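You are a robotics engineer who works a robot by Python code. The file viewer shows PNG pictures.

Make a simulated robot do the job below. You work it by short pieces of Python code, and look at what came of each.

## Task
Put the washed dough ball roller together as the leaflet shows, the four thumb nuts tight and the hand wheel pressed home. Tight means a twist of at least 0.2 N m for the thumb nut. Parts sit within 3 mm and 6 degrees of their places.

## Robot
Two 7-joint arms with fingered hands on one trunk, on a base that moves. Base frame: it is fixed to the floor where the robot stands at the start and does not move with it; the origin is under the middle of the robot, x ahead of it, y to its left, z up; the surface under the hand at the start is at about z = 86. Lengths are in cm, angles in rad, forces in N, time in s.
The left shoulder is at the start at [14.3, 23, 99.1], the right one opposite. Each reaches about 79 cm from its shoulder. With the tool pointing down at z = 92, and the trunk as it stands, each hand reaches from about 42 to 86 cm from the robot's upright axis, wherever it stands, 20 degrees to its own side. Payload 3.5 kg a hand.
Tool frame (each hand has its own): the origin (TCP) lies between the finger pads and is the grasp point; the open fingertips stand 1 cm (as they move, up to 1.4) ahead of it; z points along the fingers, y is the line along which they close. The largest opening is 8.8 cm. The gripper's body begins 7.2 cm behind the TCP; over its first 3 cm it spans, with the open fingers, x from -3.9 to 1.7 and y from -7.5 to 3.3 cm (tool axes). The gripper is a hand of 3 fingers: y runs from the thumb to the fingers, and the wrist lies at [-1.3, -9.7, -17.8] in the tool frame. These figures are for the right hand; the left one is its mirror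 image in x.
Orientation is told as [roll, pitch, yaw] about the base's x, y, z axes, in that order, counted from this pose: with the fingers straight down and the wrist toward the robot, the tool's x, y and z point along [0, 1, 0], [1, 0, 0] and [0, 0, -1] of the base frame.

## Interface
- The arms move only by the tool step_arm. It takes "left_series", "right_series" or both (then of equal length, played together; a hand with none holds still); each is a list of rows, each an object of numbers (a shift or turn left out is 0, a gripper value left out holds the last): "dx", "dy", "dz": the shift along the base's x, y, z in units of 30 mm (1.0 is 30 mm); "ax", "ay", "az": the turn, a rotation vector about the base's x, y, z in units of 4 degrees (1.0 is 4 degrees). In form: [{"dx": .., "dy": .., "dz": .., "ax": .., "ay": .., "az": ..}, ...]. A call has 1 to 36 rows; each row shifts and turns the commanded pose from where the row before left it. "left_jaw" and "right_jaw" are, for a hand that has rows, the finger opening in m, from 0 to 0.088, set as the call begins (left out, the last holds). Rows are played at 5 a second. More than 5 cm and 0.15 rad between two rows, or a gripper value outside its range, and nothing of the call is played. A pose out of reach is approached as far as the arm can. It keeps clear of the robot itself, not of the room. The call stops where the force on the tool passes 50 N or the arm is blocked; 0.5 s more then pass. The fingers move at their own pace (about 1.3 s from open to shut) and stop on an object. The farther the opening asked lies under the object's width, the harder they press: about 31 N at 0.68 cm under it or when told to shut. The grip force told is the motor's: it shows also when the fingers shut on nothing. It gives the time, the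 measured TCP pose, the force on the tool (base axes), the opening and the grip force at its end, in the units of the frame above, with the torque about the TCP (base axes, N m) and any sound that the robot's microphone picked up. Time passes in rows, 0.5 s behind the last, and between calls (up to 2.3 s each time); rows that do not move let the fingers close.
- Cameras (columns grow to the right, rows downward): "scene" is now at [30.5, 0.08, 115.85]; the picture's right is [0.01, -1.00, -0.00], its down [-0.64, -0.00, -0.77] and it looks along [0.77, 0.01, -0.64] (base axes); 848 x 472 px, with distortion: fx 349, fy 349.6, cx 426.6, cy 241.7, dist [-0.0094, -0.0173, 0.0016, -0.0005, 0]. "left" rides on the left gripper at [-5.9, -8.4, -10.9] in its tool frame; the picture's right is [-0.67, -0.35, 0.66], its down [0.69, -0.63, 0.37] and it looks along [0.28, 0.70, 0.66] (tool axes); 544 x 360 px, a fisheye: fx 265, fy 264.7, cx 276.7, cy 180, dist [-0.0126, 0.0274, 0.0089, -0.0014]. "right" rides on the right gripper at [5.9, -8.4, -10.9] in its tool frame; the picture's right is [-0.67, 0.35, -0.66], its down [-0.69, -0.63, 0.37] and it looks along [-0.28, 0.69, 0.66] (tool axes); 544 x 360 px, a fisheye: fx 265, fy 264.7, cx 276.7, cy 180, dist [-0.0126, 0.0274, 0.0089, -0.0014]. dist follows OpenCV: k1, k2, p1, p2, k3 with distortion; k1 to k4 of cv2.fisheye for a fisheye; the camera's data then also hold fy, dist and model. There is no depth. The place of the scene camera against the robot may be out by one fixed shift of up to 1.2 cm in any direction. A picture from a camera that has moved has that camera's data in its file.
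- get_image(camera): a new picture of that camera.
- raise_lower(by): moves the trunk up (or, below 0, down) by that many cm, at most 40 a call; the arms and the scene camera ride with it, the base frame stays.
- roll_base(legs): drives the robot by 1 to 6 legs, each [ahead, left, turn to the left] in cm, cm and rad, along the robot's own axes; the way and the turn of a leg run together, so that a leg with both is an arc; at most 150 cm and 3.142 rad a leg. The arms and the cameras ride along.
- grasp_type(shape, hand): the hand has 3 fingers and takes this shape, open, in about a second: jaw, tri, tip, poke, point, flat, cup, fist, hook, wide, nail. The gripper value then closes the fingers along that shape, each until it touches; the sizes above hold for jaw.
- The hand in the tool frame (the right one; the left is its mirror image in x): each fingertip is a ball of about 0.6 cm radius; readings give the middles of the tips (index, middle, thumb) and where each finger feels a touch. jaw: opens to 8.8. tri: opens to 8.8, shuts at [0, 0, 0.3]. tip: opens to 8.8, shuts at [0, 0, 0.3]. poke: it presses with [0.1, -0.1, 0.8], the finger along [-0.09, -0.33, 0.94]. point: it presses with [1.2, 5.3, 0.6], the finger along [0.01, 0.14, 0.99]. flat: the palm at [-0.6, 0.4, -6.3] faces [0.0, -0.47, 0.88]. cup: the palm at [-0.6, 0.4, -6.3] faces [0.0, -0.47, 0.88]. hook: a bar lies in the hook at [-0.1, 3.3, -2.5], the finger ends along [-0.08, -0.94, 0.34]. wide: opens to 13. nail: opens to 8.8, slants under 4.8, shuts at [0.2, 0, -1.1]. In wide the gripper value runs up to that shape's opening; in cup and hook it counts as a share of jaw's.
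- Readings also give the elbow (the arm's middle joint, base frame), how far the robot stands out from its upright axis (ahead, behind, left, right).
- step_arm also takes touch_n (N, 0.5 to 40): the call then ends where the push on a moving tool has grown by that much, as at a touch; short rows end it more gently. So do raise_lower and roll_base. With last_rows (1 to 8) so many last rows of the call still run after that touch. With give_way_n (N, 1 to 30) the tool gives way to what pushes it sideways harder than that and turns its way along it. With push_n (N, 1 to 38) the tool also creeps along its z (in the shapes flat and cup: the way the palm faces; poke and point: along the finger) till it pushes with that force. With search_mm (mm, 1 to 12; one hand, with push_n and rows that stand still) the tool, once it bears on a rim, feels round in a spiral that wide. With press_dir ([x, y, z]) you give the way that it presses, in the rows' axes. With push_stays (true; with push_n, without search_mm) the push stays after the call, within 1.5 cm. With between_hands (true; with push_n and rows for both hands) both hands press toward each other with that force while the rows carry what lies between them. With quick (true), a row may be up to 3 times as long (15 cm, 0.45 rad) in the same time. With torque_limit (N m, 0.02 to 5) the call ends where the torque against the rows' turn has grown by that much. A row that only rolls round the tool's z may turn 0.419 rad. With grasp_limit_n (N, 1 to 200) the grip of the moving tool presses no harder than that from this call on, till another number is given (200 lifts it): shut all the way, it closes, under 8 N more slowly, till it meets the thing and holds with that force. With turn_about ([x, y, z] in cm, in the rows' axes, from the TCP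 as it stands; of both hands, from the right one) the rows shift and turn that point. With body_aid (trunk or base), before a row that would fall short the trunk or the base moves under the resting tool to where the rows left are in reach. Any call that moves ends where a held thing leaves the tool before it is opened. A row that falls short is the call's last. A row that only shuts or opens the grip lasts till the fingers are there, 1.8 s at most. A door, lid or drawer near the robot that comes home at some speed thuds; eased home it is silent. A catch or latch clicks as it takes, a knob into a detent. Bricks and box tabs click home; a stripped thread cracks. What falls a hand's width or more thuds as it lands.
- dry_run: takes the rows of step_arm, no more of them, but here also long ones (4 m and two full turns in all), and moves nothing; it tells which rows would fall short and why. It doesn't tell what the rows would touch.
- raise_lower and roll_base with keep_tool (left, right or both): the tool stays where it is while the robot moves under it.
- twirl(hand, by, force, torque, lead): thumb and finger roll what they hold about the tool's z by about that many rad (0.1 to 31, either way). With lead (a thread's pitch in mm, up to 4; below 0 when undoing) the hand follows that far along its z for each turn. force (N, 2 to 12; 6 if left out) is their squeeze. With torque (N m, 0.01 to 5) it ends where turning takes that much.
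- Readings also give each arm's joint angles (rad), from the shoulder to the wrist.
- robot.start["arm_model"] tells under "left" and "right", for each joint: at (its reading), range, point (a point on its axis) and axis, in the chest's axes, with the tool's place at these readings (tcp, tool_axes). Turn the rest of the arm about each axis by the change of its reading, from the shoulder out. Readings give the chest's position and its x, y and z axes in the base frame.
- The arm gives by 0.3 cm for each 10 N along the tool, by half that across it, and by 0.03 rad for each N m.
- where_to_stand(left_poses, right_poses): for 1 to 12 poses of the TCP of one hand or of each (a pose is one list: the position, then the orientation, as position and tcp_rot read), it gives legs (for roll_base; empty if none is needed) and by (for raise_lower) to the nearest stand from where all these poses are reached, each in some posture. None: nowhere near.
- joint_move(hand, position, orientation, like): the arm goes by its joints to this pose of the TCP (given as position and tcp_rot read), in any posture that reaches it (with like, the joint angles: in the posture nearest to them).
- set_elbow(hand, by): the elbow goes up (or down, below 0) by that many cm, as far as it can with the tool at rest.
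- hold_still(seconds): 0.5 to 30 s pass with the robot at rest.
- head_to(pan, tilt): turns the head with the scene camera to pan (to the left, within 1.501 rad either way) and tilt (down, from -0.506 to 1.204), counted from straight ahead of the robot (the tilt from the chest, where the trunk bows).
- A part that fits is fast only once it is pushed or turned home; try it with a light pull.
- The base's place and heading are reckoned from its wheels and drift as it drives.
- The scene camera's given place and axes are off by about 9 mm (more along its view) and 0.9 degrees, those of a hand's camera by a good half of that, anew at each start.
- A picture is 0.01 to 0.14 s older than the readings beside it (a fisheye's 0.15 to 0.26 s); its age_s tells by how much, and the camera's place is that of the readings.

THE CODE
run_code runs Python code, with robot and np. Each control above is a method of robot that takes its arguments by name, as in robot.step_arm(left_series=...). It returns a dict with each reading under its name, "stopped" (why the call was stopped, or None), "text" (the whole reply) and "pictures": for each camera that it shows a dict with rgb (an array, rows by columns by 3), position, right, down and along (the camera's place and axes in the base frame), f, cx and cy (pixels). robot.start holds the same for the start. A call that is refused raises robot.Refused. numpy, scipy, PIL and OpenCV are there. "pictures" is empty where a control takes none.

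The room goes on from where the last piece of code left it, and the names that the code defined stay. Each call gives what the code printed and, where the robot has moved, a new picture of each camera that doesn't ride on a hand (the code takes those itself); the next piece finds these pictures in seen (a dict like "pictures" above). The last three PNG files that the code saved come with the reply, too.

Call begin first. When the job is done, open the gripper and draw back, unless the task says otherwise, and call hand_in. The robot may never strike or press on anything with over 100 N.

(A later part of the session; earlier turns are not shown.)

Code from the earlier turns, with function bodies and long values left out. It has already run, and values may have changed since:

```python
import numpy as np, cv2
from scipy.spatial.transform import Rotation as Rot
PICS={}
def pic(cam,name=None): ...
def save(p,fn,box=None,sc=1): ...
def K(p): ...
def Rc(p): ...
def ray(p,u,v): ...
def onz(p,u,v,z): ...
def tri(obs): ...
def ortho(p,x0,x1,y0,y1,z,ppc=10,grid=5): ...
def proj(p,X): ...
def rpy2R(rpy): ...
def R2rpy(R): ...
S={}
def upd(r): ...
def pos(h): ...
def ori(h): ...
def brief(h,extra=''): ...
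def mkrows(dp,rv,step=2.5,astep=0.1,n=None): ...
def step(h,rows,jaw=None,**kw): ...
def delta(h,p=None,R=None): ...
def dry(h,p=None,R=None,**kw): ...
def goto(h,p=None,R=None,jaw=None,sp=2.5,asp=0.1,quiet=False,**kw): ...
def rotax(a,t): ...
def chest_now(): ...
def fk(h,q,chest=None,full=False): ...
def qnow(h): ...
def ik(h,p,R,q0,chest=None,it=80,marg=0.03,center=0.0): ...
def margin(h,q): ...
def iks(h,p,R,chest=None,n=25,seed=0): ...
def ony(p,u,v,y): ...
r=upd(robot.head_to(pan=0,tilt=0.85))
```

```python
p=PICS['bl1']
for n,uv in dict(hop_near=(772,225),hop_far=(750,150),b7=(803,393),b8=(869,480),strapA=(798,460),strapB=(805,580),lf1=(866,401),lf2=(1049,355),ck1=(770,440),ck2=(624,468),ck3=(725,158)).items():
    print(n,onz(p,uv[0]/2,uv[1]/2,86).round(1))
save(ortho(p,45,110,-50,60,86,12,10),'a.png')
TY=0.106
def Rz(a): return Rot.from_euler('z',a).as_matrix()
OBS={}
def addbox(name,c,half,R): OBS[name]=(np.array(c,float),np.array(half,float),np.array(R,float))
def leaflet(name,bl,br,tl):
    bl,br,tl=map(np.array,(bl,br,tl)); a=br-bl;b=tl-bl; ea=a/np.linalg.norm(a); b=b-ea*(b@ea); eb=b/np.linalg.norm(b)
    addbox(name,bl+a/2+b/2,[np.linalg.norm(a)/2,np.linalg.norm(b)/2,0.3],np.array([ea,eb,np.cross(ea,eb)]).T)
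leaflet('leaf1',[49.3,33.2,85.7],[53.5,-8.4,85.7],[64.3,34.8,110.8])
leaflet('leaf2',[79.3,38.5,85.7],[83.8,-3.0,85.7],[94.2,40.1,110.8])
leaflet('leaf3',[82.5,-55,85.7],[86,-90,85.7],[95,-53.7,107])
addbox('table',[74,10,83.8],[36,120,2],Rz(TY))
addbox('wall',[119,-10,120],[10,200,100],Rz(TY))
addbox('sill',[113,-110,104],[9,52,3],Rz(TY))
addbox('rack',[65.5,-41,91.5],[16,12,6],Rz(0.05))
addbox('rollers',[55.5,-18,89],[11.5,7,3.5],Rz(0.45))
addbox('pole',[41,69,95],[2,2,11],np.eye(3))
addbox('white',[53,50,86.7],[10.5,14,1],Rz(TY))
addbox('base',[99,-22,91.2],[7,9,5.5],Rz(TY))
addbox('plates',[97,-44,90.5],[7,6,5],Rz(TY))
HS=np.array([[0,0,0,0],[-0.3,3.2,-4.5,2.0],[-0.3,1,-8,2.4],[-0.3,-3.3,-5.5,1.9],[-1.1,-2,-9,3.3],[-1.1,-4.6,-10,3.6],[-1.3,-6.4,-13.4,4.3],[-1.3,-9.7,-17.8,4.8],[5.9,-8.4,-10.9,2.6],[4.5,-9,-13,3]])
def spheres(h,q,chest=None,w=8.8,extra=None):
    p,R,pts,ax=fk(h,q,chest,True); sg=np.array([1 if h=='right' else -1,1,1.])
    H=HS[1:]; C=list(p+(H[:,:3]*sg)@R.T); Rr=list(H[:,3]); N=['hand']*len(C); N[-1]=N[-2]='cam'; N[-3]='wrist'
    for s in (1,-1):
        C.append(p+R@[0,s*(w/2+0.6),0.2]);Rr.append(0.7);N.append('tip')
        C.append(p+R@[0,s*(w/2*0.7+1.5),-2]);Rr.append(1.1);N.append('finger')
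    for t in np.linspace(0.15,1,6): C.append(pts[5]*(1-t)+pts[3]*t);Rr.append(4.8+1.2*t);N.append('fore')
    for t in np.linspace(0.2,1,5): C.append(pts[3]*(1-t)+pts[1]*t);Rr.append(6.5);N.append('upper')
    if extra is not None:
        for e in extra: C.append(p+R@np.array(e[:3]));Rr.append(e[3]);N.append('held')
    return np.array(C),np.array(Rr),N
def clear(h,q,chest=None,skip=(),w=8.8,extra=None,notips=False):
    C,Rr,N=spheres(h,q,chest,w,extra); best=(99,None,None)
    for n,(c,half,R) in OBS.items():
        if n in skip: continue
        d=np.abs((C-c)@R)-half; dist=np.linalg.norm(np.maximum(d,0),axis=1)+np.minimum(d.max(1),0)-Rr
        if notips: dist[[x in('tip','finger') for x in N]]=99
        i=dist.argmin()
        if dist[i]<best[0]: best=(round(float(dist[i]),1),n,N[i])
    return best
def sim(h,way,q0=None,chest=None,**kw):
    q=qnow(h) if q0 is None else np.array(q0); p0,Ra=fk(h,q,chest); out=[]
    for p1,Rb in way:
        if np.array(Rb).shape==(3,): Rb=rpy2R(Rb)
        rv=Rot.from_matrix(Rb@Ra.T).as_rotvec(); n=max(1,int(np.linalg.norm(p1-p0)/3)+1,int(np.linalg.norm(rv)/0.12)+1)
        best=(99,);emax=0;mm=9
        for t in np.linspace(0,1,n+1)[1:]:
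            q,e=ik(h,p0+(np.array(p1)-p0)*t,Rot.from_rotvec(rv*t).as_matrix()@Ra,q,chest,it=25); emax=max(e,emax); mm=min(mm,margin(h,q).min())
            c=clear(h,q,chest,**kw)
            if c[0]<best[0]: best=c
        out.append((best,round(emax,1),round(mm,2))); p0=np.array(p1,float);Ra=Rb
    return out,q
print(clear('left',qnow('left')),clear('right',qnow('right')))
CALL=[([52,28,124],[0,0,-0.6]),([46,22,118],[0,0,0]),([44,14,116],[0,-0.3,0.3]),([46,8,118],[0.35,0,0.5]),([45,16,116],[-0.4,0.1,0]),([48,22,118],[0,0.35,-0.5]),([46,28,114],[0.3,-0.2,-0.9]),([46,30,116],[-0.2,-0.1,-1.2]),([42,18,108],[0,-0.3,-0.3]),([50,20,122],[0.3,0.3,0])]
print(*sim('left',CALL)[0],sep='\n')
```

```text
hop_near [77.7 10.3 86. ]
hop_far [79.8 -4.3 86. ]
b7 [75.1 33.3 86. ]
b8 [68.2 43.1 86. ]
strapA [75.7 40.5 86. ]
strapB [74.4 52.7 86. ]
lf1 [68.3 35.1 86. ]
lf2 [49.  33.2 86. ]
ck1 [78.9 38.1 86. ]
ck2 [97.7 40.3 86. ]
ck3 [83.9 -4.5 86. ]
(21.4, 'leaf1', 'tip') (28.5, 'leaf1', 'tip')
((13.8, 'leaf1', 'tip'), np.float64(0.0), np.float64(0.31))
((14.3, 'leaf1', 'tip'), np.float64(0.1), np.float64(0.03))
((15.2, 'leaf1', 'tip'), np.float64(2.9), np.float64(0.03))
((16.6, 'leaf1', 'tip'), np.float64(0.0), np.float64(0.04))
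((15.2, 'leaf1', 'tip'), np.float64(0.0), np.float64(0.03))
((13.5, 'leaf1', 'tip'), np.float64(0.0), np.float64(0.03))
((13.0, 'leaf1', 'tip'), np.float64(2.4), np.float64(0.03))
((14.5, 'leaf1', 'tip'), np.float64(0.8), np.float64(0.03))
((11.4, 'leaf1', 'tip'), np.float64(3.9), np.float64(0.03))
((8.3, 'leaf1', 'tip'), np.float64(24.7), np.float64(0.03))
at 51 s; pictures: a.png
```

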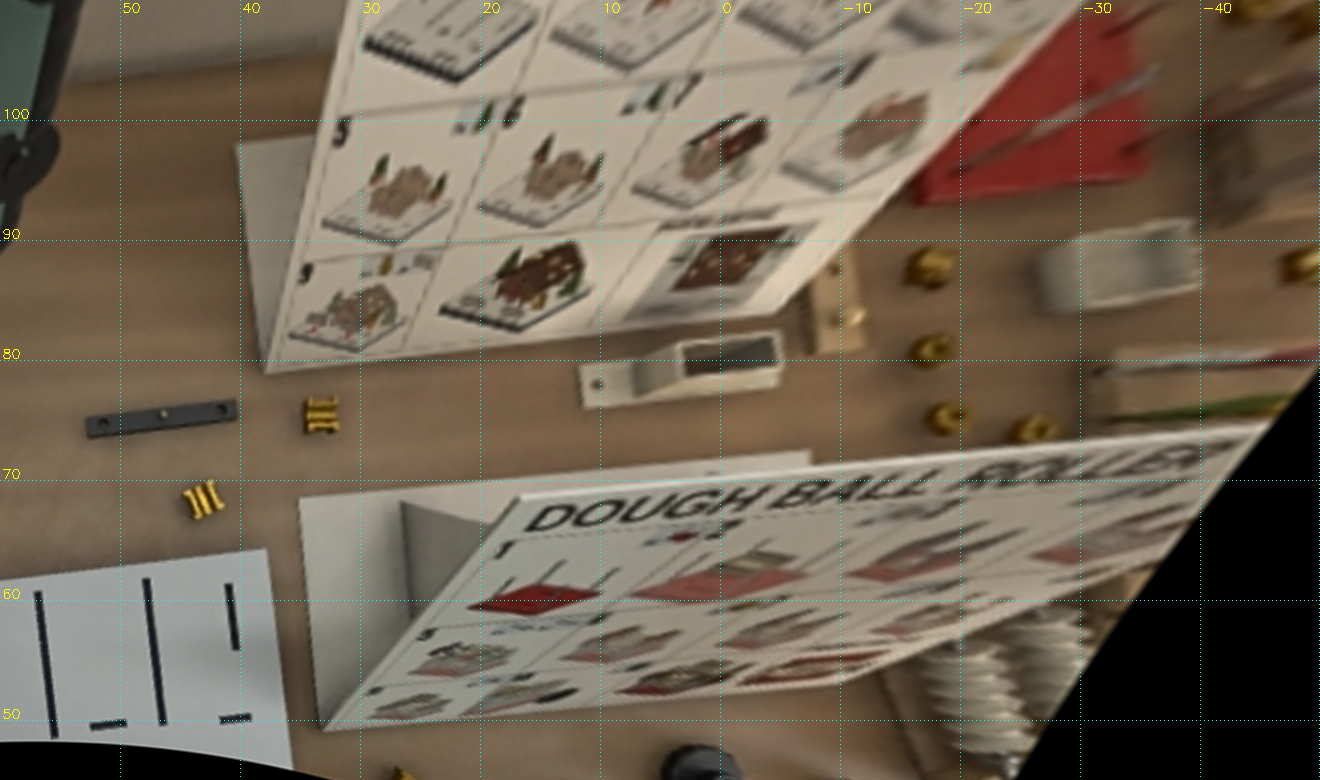

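```python
def ok(h,p,R,minc=3,**kw):
    if np.array(R).shape==(3,): R=rpy2R(R)
    res,q=sim(h,[(np.array(p,float),R)],**kw)
    t=dry(h,p,R)
    return (res[0][0][0]>=minc and t.startswith('every row')),res[0],t.split('\n')[0]
def sgo(h,p,R,minc=3,jaw=None,sp=2.5,asp=0.1,quiet=False,**kw):
    o,res,t=ok(h,p,R,minc,**kw)
    if not o:
        raise RuntimeError('not moved: %s %s'%(res,t))
    r=goto(h,p,R,jaw=jaw,sp=sp,asp=asp,quiet=quiet)
    return r
def snap(h,name=None):
    upd(robot.hold_still(seconds=0.5))
    p=pic(h); p['tcp']=pos(h); p['Rt']=ori(h); p['q']=qnow(h); p['hand']=h; p['tips']=S[h+'_fingertips']; p['w']=S[h+'_gripper_width']; p['base']=S['robot x, y, heading']
    if name: PICS[name]=p
    return p
def campose(h,p,R):
    sg=np.array([1 if h=='right' else -1,1,1.])
    return p+R@(np.array([5.9,-8.4,-10.9])*sg),R@(np.array([-0.28,0.69,0.66])*sg)
def calposes(h,n,seed,lo,hi,target):
    rng=np.random.default_rng(seed); out=[];q=qnow(h);Rs=[];tries=0
    while len(out)<n and tries<1500:
        tries+=1
        P=rng.uniform(lo,hi); rpy=rng.uniform([-0.6,-0.6,-1.4],[0.6,0.6,1.4]); R=rpy2R(rpy)
        c,a=campose(h,P,R); d=np.array(target)-c
        if a@d/np.linalg.norm(d)<0.88: continue
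        if Rs and min(Rot.from_matrix(R@x.T).magnitude() for x in Rs)<0.4: continue
        q1,e=ik(h,P,R,q,it=30)
        if e>0.1 or margin(h,q1).min()<0.12 or clear(h,q1)[0]<5: continue
        res,q2=sim(h,[(P,R)],q0=q)
        if res[0][0][0]<5 or res[0][1]>0.2: continue
        out.append((P,rpy));q=q2;Rs.append(R)
    return out
sgo('left',[56,30,126],[0,0,-0.6])
CP=calposes('left',12,1,[48,0,108],[60,40,124],[58,13,98])
CALL=[snap('left')]
for P,rpy in CP:
    try: sgo('left',P,rpy,quiet=True,minc=4)
    except RuntimeError as e: print(e); continue
    CALL.append(snap('left')); print(S['left_position'],S['left_tcp_rot'],(pos('left')-P).round(2))
def sheet(ps,fn,nc=4,sc=0.7):
    ims=[p['rgb'] if isinstance(p,dict) else p for p in ps]
    while len(ims)%nc: ims.append(np.zeros_like(ims[0]))
    save(np.vstack([np.hstack(ims[i:i+nc]) for i in range(0,len(ims),nc)]),fn,sc=sc)
sheet(CALL,'a.png')
```

```text
left p [55.96, 29.9, 126.07] r [0.006, 0.0, -0.595] F [-0.3, -0.7, -0.3] T [0.01, 0.0, 0.02] w 8.77 g 0.0 stop: None
   >> left joints allow a turn about the tool's z of: [1.222, -2.269]
[54.98, 10.42, 121.45] [0.009, 0.01, 0.706] [-0.14  0.02  0.01]
[50.29, 3.48, 121.72] [0.437, 0.46, -0.075] [-0.01  0.22  0.04]
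[51.33, 0.14, 118.27] [0.26, 0.4, -0.611] [ 0.04 -0.14 -0.06]
[57.94, 35.6, 118.63] [-0.308, 0.321, -0.809] [0.02 0.18 0.06]
[56.4, 5.29, 113.87] [-0.089, 0.197, -0.121] [ 0.03  0.14 -0.15]
[54.02, 31.38, 113.01] [0.32, 0.034, -0.984] [-0.05 -0.02  0.29]
[60.08, 10.29, 121.59] [0.134, 0.365, 0.367] [ 0.09 -0.2   0.01]
[59.53, 32.13, 118.67] [0.408, 0.523, -1.342] [ 0.08  0.27 -0.08]
[49.5, 14.26, 109.53] [0.122, -0.283, -0.659] [ 0.08 -0.15  0.03]
[53.19, 27.49, 110.45] [-0.139, -0.582, -1.169] [ 0.04  0.08 -0.05]
[55.58, 9.79, 114.57] [0.538, 0.18, 0.243] [ 0.14 -0.21  0.18]
[50.19, 19.31, 113.95] [0.133, -0.296, -1.122] [-0.18  0.22 -0.22]
at 98 s; pictures: scene, a.png
```

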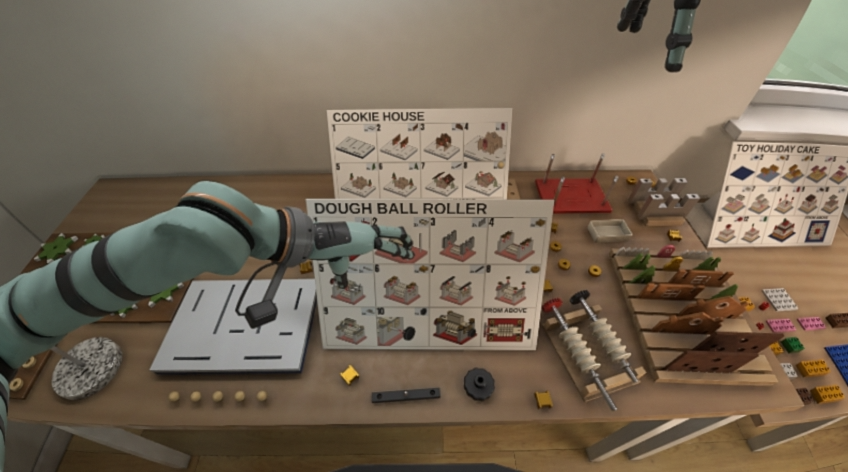

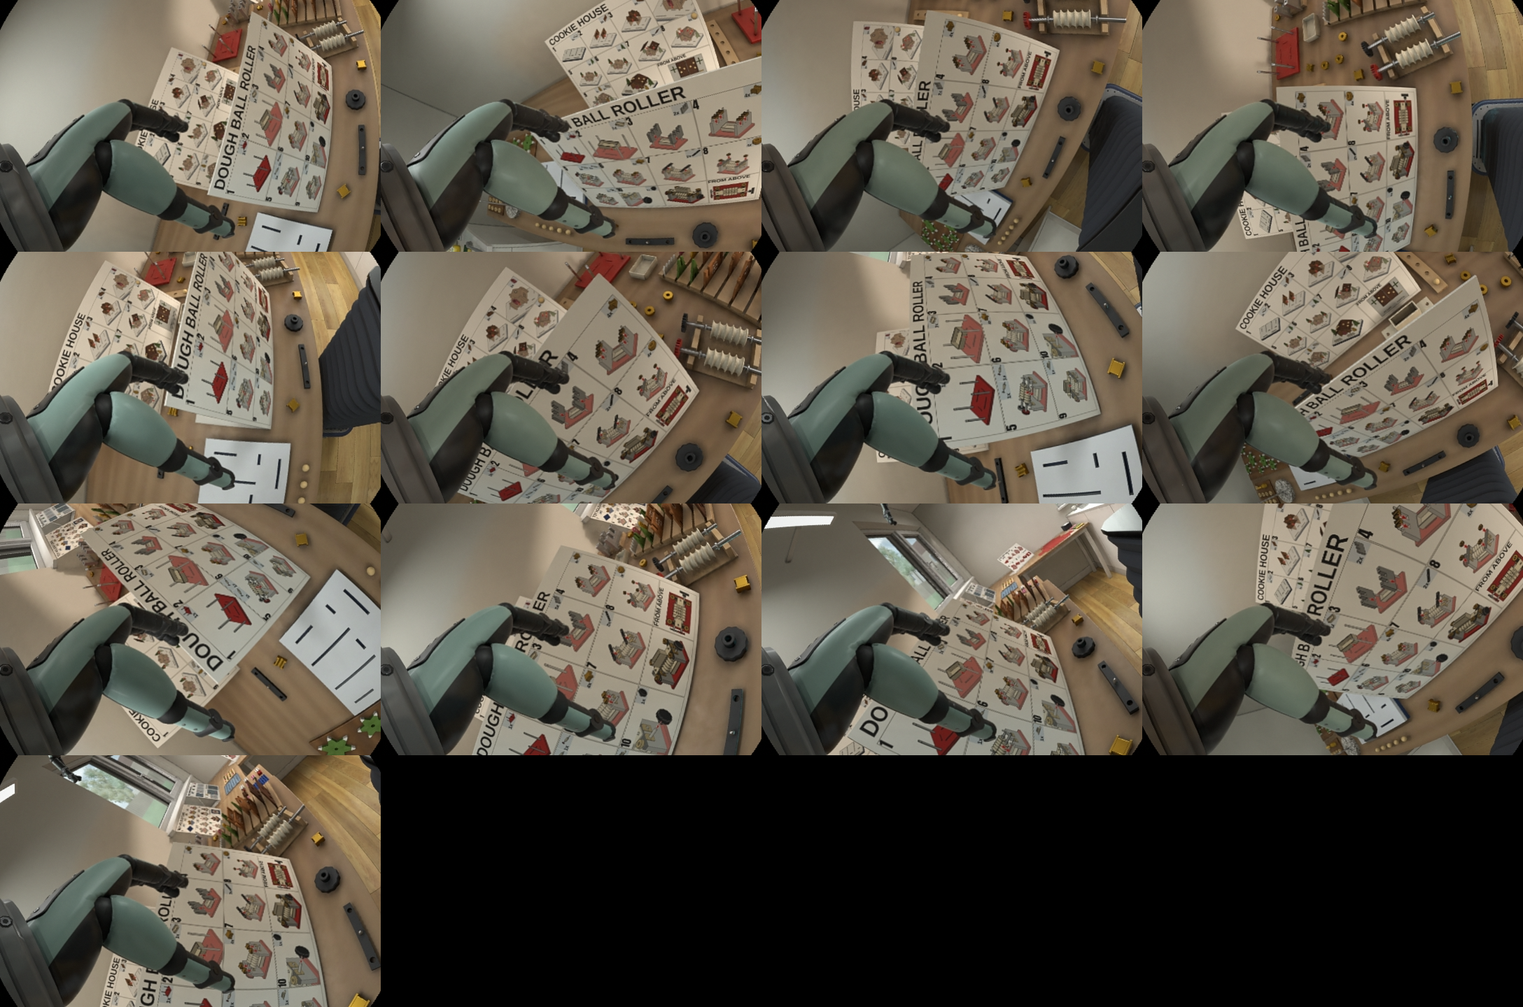

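```python
sgo('left',[50,42,128],[0,0,0])
sgo('right',[56,-5,126],[0,0,0])
CP=calposes('right',12,2,[46,-15,108],[60,22,124],[58,10,98])
CALR=[snap('right')]
for P,rpy in CP:
    try: sgo('right',P,rpy,quiet=True,minc=4)
    except RuntimeError as e: print(e); continue
    CALR.append(snap('right')); print(S['right_position'],S['right_tcp_rot'],(pos('right')-P).round(2))
sheet(CALR,'a.png')
```

```text
left p [50.25, 41.71, 128.28] r [0.002, -0.002, -0.005] F [-1.1, 0.2, -0.1] T [-0.02, -0.01, 0.0] w 8.77 g 0.0 stop: None
   >> left joints allow a turn about the tool's z of: [1.396, -1.047]
 right p [55.89, -4.7, 126.22] r [-0.003, -0.004, -0.001] F [0.1, -0.2, 0.3] T [0.0, 0.01, -0.02] w 8.74 g 0.1 stop: None
   >> right joints allow a turn about the tool's z of: [5.76, -0.698]
[52.08, 9.52, 114.76] [0.16, 0.564, 0.513] [ 0.02 -0.24 -0.  ]
not moved: ((9.0, 'leaf1', 'tip'), np.float64(0.0), np.float64(0.25)) right hand would fall short: row 19 (row 19: the arm would meet the robot's body; short by 0.5 cm and 0.105 rad; no clear posture reaches the last pose from here; it does with the base 0.0 cm ahead and 10.0 to the left; it does with the tool turned by [0.209, 0.14, 0.052] rad about the base axes; with body_aid the robot looks for a place from which the rows are in reach)
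[48.85, 17.75, 118.78] [0.421, 0.175, -0.263] [ 0.02  0.03 -0.1 ]
[51.38, 21.06, 117.36] [0.318, -0.117, -0.848] [-0.01  0.03 -0.11]
[56.38, 6.28, 117.88] [0.004, 0.559, -0.773] [-0.13  0.02  0.  ]
[48.23, -0.76, 117.11] [0.545, 0.252, 0.668] [ 0.09 -0.21  0.01]
[46.73, 8.29, 115.72] [-0.305, 0.03, -0.206] [ 0.1   0.24 -0.16]
[52.72, 9.13, 116.79] [-0.223, -0.05, 0.614] [-0.03 -0.26  0.08]
[46.0, 18.92, 111.83] [-0.4, 0.095, -0.827] [-0.19  0.36  0.05]
[53.82, 19.77, 121.94] [-0.309, 0.498, -0.289] [ 0.17 -0.37  0.12]
[48.42, 19.29, 114.42] [0.025, -0.034, -0.456] [-0.05  0.16 -0.09]
[58.23, 7.66, 122.9] [0.153, 0.51, 0.043] [-0.15  0.07 -0.02]
at 137 s; pictures: scene, a.png
```

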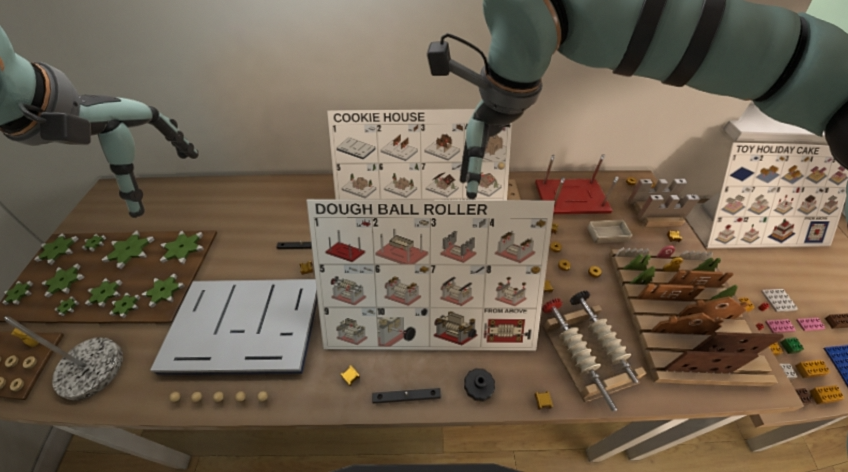

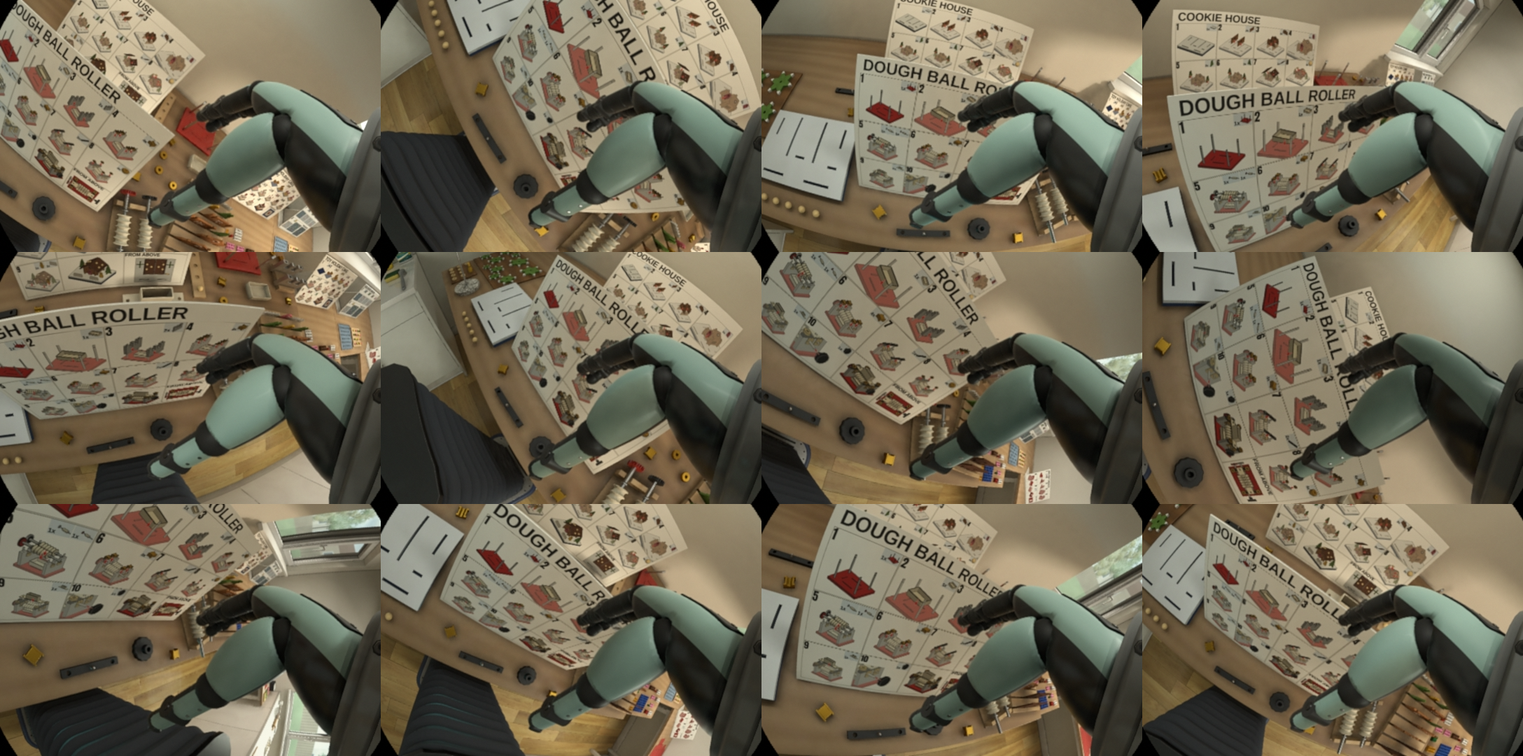

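```python
from scipy.optimize import least_squares
sgo('right',[52,-22,128],[0,0,0])
CALS=[]
for pan,tilt in [(0,0.85),(0.4,0.6),(-0.4,1.1),(-0.5,0.6),(0.5,1.1),(0,1.2)]:
    upd(robot.head_to(pan=pan,tilt=tilt)); upd(robot.hold_still(seconds=0.5)); p=pic('scene'); p['hand']='scene'; CALS.append(p)
O=np.array([49.3,33.2,85.7]);ea=np.array([53.5,-8.4,85.7])-O;ea/=np.linalg.norm(ea);eb=np.array([64.3,34.8,110.8])-O;eb-=ea*(eb@ea);eb/=np.linalg.norm(eb)
PP=20
def plane_pts(u,v): return O+np.outer(u/PP-2,ea)+np.outer(32-v/PP,eb)
def rect(p):
    V,U=np.mgrid[0:34*PP,0:46*PP]; uv=proj(p,plane_pts(U.ravel(),V.ravel())).astype('f4')
    return cv2.remap(p['rgb'],uv[:,0].reshape(U.shape),uv[:,1].reshape(U.shape),cv2.INTER_CUBIC)
ALL=CALL+CALR+CALS
ref=cv2.cvtColor(rect(PICS['s0']),cv2.COLOR_RGB2GRAY)
m=np.zeros_like(ref);m[int(4*PP):int(31*PP),int(3.5*PP):int(42.5*PP)]=1; m[:int(13*PP),:int(12*PP)]=0
F=cv2.goodFeaturesToTrack(cv2.GaussianBlur(ref,(0,0),2),140,0.02,30,mask=m,blockSize=15).reshape(-1,2).astype(int)
def match(ALL,ref,sr=30,hw=22,thr=0.88):
    obs=[]
    for j,p in enumerate(ALL):
        g=cv2.cvtColor(rect(p),cv2.COLOR_RGB2GRAY); g=cv2.copyMakeBorder(g,60,60,60,60,cv2.BORDER_CONSTANT)
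        for i,(u,v) in enumerate(F):
            T=ref[v-hw:v+hw+1,u-hw:u+hw+1]; W=g[v+60-hw-sr:v+60+hw+sr+1,u+60-hw-sr:u+60+hw+sr+1]
            c=cv2.matchTemplate(W,T,cv2.TM_CCOEFF_NORMED); y,x=np.unravel_index(c.argmax(),c.shape)
            if c[y,x]<thr or x in(0,2*sr) or y in (0,2*sr): continue
            dx=0.5*(c[y,x-1]-c[y,x+1])/(c[y,x-1]-2*c[y,x]+c[y,x+1]); dy=0.5*(c[y-1,x]-c[y+1,x])/(c[y-1,x]-2*c[y,x]+c[y+1,x])
            X=plane_pts(np.array([u+x-sr+dx]),np.array([v+y-sr+dy])); uv=proj(p,X)[0]
            obs.append((j,i,uv[0],uv[1]))
    return np.array(obs)
obs=match(ALL,ref); print(len(F),np.bincount(obs[:,0].astype(int),minlength=len(ALL)))
def adj(p,x):
    q=dict(p);R=Rc(p);U,_,Vt=np.linalg.svd(R);R=U@Vt; q['position']=np.array(p['position'])+R@x[:3]; R=R@Rot.from_rotvec(x[3:6]).as_matrix()
    q['right'],q['down'],q['along']=R.T
    if len(x)>6: q['f']=p['f']*(1+x[6]);q['fy']=p['fy']*(1+x[6]);q['cx']=p['cx']+x[7];q['cy']=p['cy']+x[8]
    return q
ci={'left':0,'right':1,'scene':2}
def BA(ALL,obs,NP=6,perpose=True):
    J=obs[:,0].astype(int);I=obs[:,1].astype(int);n=len(ALL)
    X0=plane_pts(F[:,0].astype(float),F[:,1].astype(float))
    cen=X0.mean(0); nrm=np.cross(ea,eb)
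    def unpack(x):
        cam=x[:3*NP].reshape(3,NP); g=x[3*NP:3*NP+12]; pp=x[3*NP+12:].reshape(n,6)
        a=(X0-cen)@ea;b=(X0-cen)@eb
        a2=a*(1+g[6])+g[8]*b+g[9]*a*a*1e-2+g[10]*a*b*1e-2; b2=b*(1+g[7])+g[9]*a*b*1e-2+g[10]*b*b*1e-2
        X=cen+g[:3]+(np.outer(a2,ea)+np.outer(b2,eb))@Rot.from_rotvec(g[3:6]).as_matrix().T
        return cam,X,pp
    def res(x):
        cam,X,pp=unpack(x);out=[]
        for j,p in enumerate(ALL):
            k=J==j; c=cam[ci[p['hand']]].copy()
            if perpose: c[:6]+=pp[j]
            if k.any(): out.append(((proj(adj(p,c),X[I[k]])-obs[k,2:])/0.5).ravel())
        out.append((pp/[0.03,0.03,0.03,0.001,0.001,0.001]).ravel()); out.append(x[3*NP+11:3*NP+12])
        return np.concatenate(out)
    s=least_squares(res,np.zeros(3*NP+12+6*n),loss='soft_l1',f_scale=2.0,x_scale='jac',max_nfev=25)
    cam,X,pp=unpack(s.x); r=res(s.x)[:2*len(obs)]*0.5
    return cam,X,pp,r
cam,X,pp,rr=BA(ALL,obs)
np.set_printoptions(suppress=True,linewidth=150,precision=4)
print(cam); print('med px',np.median(np.abs(rr))); print(pp.std(0)); print(np.c_[pp[:,:3].round(2),pp[:,3:].round(4)])
```

```text
right p [51.96, -22.19, 127.97] r [-0.007, -0.002, 0.001] F [0.6, -0.2, -0.7] T [0.03, 0.02, 0.02] w 8.79 g 0.1 stop: None
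   >> right joints allow a turn about the tool's z of: [5.76, -0.175]
140 [ 87 120 113  92  76  82  78  69  82  79  77  92  94 107  70  60  84  89
  51 114 106 102  77  88  83 130 110 133 107 134 131]
[[ 0.3292 -0.7101  0.48   -0.0059 -0.0055  0.0127]
 [ 0.2035  0.3833  0.8835  0.0023  0.0018  0.0096]
 [ 0.6563 -0.456  -1.7749  0.0064  0.      0.0062]]
med px 0.07348855907846996
[0.0451 0.0435 0.0377 0.0013 0.0011 0.0008]
[[-0.04    0.02    0.01   -0.     -0.0022  0.0019]
 [-0.04    0.02   -0.03   -0.0002 -0.0013  0.0004]
 [-0.      0.04   -0.03   -0.0016  0.0005 -0.0004]
 [ 0.01   -0.      0.01    0.0001  0.0003  0.0002]
 [-0.02   -0.01   -0.03    0.0009 -0.0003  0.    ]
 [-0.04   -0.     -0.02   -0.0004 -0.0004 -0.0003]
 [ 0.06   -0.01   -0.      0.0008  0.0016  0.0008]
 [-0.05    0.02    0.02   -0.0007 -0.0021 -0.    ]
 [-0.01   -0.11   -0.01    0.0016 -0.0005 -0.0003]
 [ 0.06    0.04   -0.01   -0.0013  0.0012 -0.001 ]
 [ 0.08   -0.03    0.02    0.0005  0.0015  0.0003]
 [ 0.01    0.04    0.04   -0.0014  0.0005 -0.0008]
 [ 0.03   -0.09    0.04    0.0019  0.0005 -0.0004]
 [ 0.03   -0.     -0.06    0.0003 -0.0009  0.0004]
 [-0.05    0.04    0.02   -0.001  -0.0008 -0.0007]
 [ 0.13    0.01    0.     -0.0001  0.0019 -0.0006]
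 [ 0.     -0.04    0.01    0.001   0.0002  0.0014]
 [-0.06   -0.13    0.02    0.0002 -0.0003 -0.0002]
 [ 0.05    0.02    0.     -0.0004  0.0016  0.0003]
 [ 0.      0.07    0.04   -0.0011  0.0005 -0.0005]
 [ 0.01    0.06    0.04    0.      0.0007 -0.0007]
 [-0.1    -0.     -0.02   -0.0014 -0.0011  0.0008]
 [ 0.01   -0.06   -0.08    0.0012 -0.      0.0005]
 [-0.03   -0.03    0.02    0.0011 -0.0005  0.    ]
 [ 0.01    0.01   -0.04    0.0002 -0.0007 -0.0006]
 [-0.01   -0.01    0.01    0.0005 -0.0001  0.0006]
 [ 0.02   -0.01    0.12    0.0039  0.0002 -0.001 ]
 [-0.01    0.03   -0.06   -0.0031 -0.0012 -0.0003]
 [-0.02    0.     -0.     -0.0011 -0.0005  0.0022]
 [ 0.03   -0.03    0.02    0.0015  0.002  -0.0008]
 [-0.01    0.02   -0.04   -0.001   0.0001 -0.0001]]
at 151 s; pictures: scene
```

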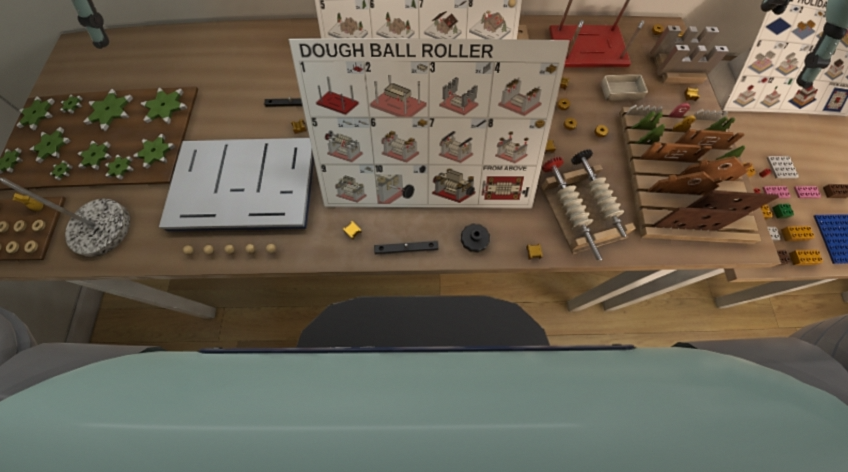

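```python
cam9,X9,pp9,rr9=BA(ALL,obs,NP=9); print(cam9, np.median(np.abs(rr9)))
for L in (CALL,CALR):
    a=np.array([(np.array(p['position'])-p['tcp'])@p['Rt'] for p in L]); print(a.mean(0),a.std(0))
    a=np.array([Rot.from_matrix((L[0]['Rt'].T@Rc(L[0])).T@p['Rt'].T@Rc(p)).as_rotvec() for p in L]); print(a.std(0))
CAM={k:cam[i] for k,i in ci.items()}
# mosaic in rectified coordinates
A=np.c_[F,np.ones(len(F))]; M=np.linalg.lstsq(A,X,rcond=None)[0]
sc=2.0
V,U=np.mgrid[int(2*PP*sc):int(32.5*PP*sc),int(2*PP*sc):int(44.5*PP*sc)]
P3=np.c_[U.ravel()/sc,V.ravel()/sc,np.ones(U.size)]@M
acc=np.zeros(U.shape+(3,));wt=np.zeros(U.shape)
for j,p in enumerate(ALL):
    if p['hand']=='scene': continue
    c=CAM[p['hand']]+pp[j]; q=adj(p,c); uv=proj(q,P3).astype('f4')
    msk=np.ones((360,544),'f4'); poly=np.array([[0,360],[0,190],[110,150],[175,130],[280,170],[275,215],[345,320],[345,360]])
    if p['hand']=='right': poly[:,0]=553-poly[:,0]
    cv2.fillPoly(msk,[poly],0); msk[:4]=0;msk[-4:]=0;msk[:,:25]=0;msk[:,-25:]=0
    mx,my=uv[:,0].reshape(U.shape),uv[:,1].reshape(U.shape)
    im=cv2.remap(p['rgb'],mx,my,cv2.INTER_CUBIC).astype(float); w=cv2.remap(msk,mx,my,cv2.INTER_LINEAR)
    d=P3-q['position'];dn=np.linalg.norm(d,axis=1);w=w*((np.abs(d@np.cross(ea,eb))/dn**2*25)**8).reshape(U.shape)
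    acc+=im*w[...,None];wt+=w
MOS=acc/np.maximum(wt,1e-12)[...,None]
MOS=np.clip((MOS+1.2*(MOS-cv2.GaussianBlur(MOS,(0,0),3.5)))*1.5,0,255).astype('u1')
save(MOS,'a.png')
```

```text
[[ 0.301  -0.7005  0.4879 -0.0051 -0.0064  0.0125  0.0003 -0.408  -0.1607]
 [ 0.1886  0.3603  0.8943  0.0004  0.0001  0.0092 -0.     -0.5457  0.4039]
 [ 0.4058 -0.6516 -1.4536  0.0091 -0.0007  0.0066 -0.0049 -1.605  -1.9904]] 0.06969942825369912
[ -5.9157  -8.3065 -10.877 ] [0.0629 0.0932 0.0723]
[0.0013 0.0016 0.0013]
[  5.9336  -8.465  -10.8558] [0.1075 0.1012 0.101 ]
[0.0014 0.0009 0.0013]
at 151 s; pictures: a.png
```

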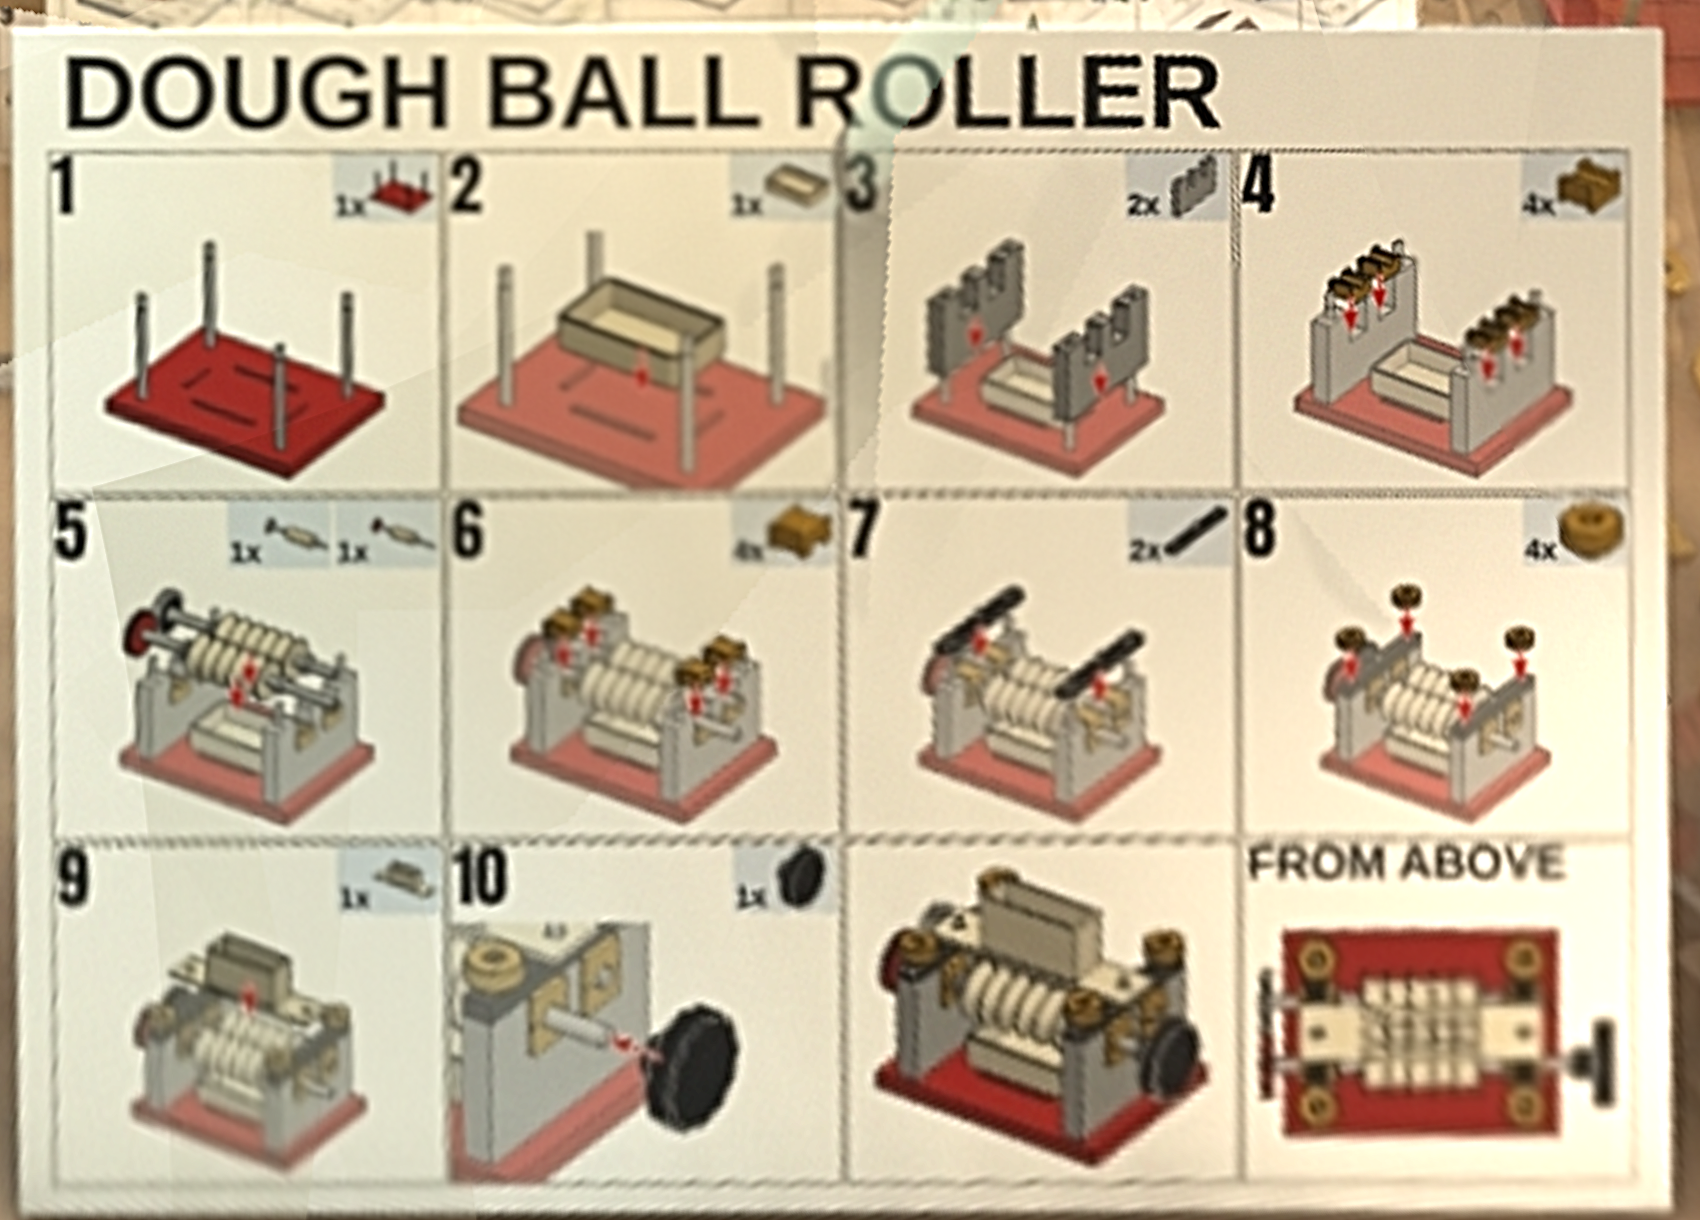

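```python
for L,off in ((CALL,0),(CALR,len(CALL))):
    h=L[0]['hand']; a=[];b=[];ra=[];rb=[]
    t=np.mean([(np.array(p['position'])-p['tcp'])@p['Rt'] for p in L],0)
    Rm=Rot.from_matrix([p['Rt'].T@Rc(p) for p in L]).mean().as_matrix()
    for j,p in enumerate(L):
        qt=adj(p,CAM[h]+pp[off+j]); q1=adj(p,CAM[h])
        p2=dict(p);p2['position']=p['tcp']+p['Rt']@t;p2['right'],p2['down'],p2['along']=(p['Rt']@Rm).T; q2=adj(p2,CAM[h])
        a.append(q1['position']-qt['position']);b.append(q2['position']-qt['position'])
        ra.append(Rot.from_matrix(Rc(q1)@Rc(qt).T).as_rotvec());rb.append(Rot.from_matrix(Rc(q2)@Rc(qt).T).as_rotvec())
    a,b,ra,rb=map(np.array,(a,b,ra,rb))
    print(h,'cam',a.std(0),ra.std(0),'tcp',b.std(0),rb.std(0),'corr',np.corrcoef(a.ravel(),b.ravel())[0,1],np.corrcoef(ra.ravel(),rb.ravel())[0,1])
    globals()['HE_'+h]=(t,Rm)
for i in range(3):
    r=upd(robot.hold_still(seconds=0.5)); p=pic('right'); print(S['right_position'],S['right_tcp_rot'],p['position'],p['along'],S['right_joint angles'])
print(r['text'])
for i in range(4):
    r=step('right',[{'dz':0.1}]); print(S['right_position'],S['right_tcp_rot'],pic('right')['position'],fk('right',qnow('right'))[0], list(r['pictures'].keys()))
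```

```text
left cam [0.0276 0.046  0.0332] [0.001  0.0009 0.001 ] tcp [0.0639 0.0585 0.0775] [0.0011 0.0012 0.0012] corr 0.025865111403310312 0.18947812986705626
right cam [0.0449 0.0564 0.0397] [0.0009 0.0008 0.0007] tcp [0.083  0.0814 0.0906] [0.0013 0.0015 0.0012] corr -0.05829647376810849 0.4455715195654519
[52.17, -22.2, 128.05] [-0.006, 0.002, 0.002] [ 43.51 -16.08 138.87] [ 0.6935 -0.2906 -0.6593] [1.576, 2.014, -1.234, 2.379, -2.004, 1.401, -2.616]
[52.17, -22.19, 128.05] [-0.006, 0.002, 0.002] [ 43.51 -16.08 138.87] [ 0.6935 -0.2906 -0.6593] [1.576, 2.014, -1.234, 2.379, -2.004, 1.401, -2.616]
[52.16, -22.19, 128.05] [-0.006, 0.002, 0.002] [ 43.51 -16.08 138.87] [ 0.6935 -0.2906 -0.6593] [1.576, 2.014, -1.234, 2.379, -2.004, 1.401, -2.616]
time_s: 152.5
left_position: [49.98, 41.75, 128.02]
left_tcp_rot: [0.002, -0.002, -0.005]
left_ft_force: [0.4, 1.2, 0.1]
left_mean force: [-0.28, -0.04, -0.2]
left_ft_torque: [0.0, 0.03, 0.02]
left_gripper_width: 8.77
left_gripper_force: 0.1
left_shape: jaw
left_fingertips: [[-0.49, 4.81, 0.26], [0.89, 4.99, 0.29], [-0.05, -5.0, 0.07]]
left_joint angles: [1.007, 1.63, -0.543, 2.232, 1.953, -1.593, 1.309]
left_elbow: [19.8, 61.56, 139.05]
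right_position: [52.16, -22.19, 128.05]
right_tcp_rot: [-0.006, 0.002, 0.002]
right_ft_force: [-0.6, 0.0, -0.2]
right_mean force: [0.09, -0.21, -0.05]
right_ft_torque: [-0.01, -0.01, 0.0]
right_gripper_width: 8.79
right_gripper_force: 0.1
right_shape: jaw
right_fingertips: [[0.51, 4.92, 0.28], [-0.93, 4.95, 0.23], [-0.06, -4.98, 0.08]]
right_joint angles: [1.576, 2.014, -1.234, 2.379, -2.004, 1.401, -2.616]
right_elbow: [21.07, -42.72, 144.11]
trunk travel left (down, up): [-39.4, 6.0]
robot x, y, heading: [14.05, 8.65, 0.106]
stands out: [46.3, 26.2, 58.8, 59.6]
chest position: [11.12, 8.43, 132.05]
chest axes: [[0.9939, 0.1094, -0.0118], [-0.1094, 0.994, 0.0001], [0.0117, 0.0012, 0.9999]]
head pan, tilt: [-0.002, 1.201]
[52.01, -22.07, 128.3] [-0.006, 0.002, 0.001] [ 43.68 -16.08 139.25] [ 51.6729 -22.1713 128.577 ] []
[51.98, -22.15, 128.54] [-0.006, 0.002, 0.001] [ 43.54 -16.07 139.39] [ 51.5956 -22.2101 128.7962] []
[52.06, -22.08, 128.94] [-0.006, 0.002, 0.002] [ 43.51 -15.95 139.92] [ 51.624  -22.2375 129.1361] []
[52.08, -21.99, 129.17] [-0.006, 0.002, 0.002] [ 43.67 -16.01 140.16] [ 51.6596 -22.1348 129.4704] []
at 155 s; pictures: scene
```

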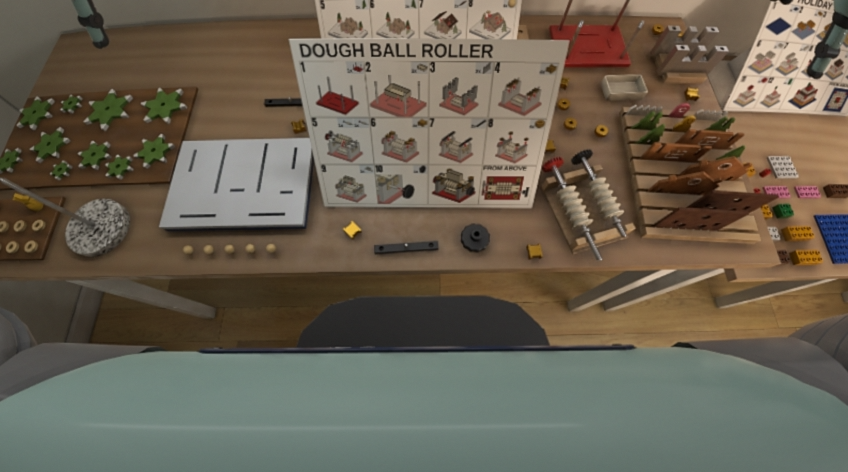

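```python
def fuse(p):
    h=p['hand']
    if h=='scene': return adj(p,CAM[h])
    t,Rm=globals()['HE_'+h]
    U,_,Vt=np.linalg.svd(Rc(p)); Rcam=U@Vt
    R1=Rcam@Rm.T; Rt=Rot.from_matrix([R1,p['Rt']]).mean(weights=[0.55,0.45]).as_matrix()
    tcp=0.65*(np.array(p['position'])-Rt@t)+0.35*p['tcp']
    q=dict(p); q['position']=tcp+Rt@t; q['right'],q['down'],q['along']=(Rt@Rm).T; q['tcp']=tcp;q['Rt']=Rt
    return adj(q,CAM[h])
def look(h,name=None,hold=True):
    if hold: upd(robot.hold_still(seconds=0.5))
    p=pic(h); p['hand']=h
    if h!='scene':
        p['tcp']=pos(h); p['Rt']=ori(h); p['q']=qnow(h); p['tips']=S[h+'_fingertips']; p['w']=S[h+'_gripper_width']
    p['base']=S['robot x, y, heading']
    p=fuse(p)
    if name: PICS[name]=p
    return p
p=fuse(CALS[0])
save(ortho(p,30,120,-70,70,85.7,10,10),'a.png')
# table height from feature matches on the wood / leaflet foot
L=[adj(q,CAM[q['hand']]+pp[j]) for j,q in enumerate(ALL)]
for z in [85.2,85.4,85.6,85.8,86,86.2]:
    ims=[cv2.cvtColor(ortho(L[j],41,50,-5,25,z,20,0),cv2.COLOR_RGB2GRAY) for j in (3,9,12,21)]
print(M)
sheet([ortho(L[j],39,54,-12,32,85.7,16,5) for j in (3,9,12,21)],'b.png',nc=2,sc=1)
```

```text
[[  0.0047  -0.0508  -0.0001]
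 [ -0.0254  -0.002   -0.0442]
 [ 65.4154  36.8227 114.8576]]
at 155 s; pictures: a.png, b.png
```

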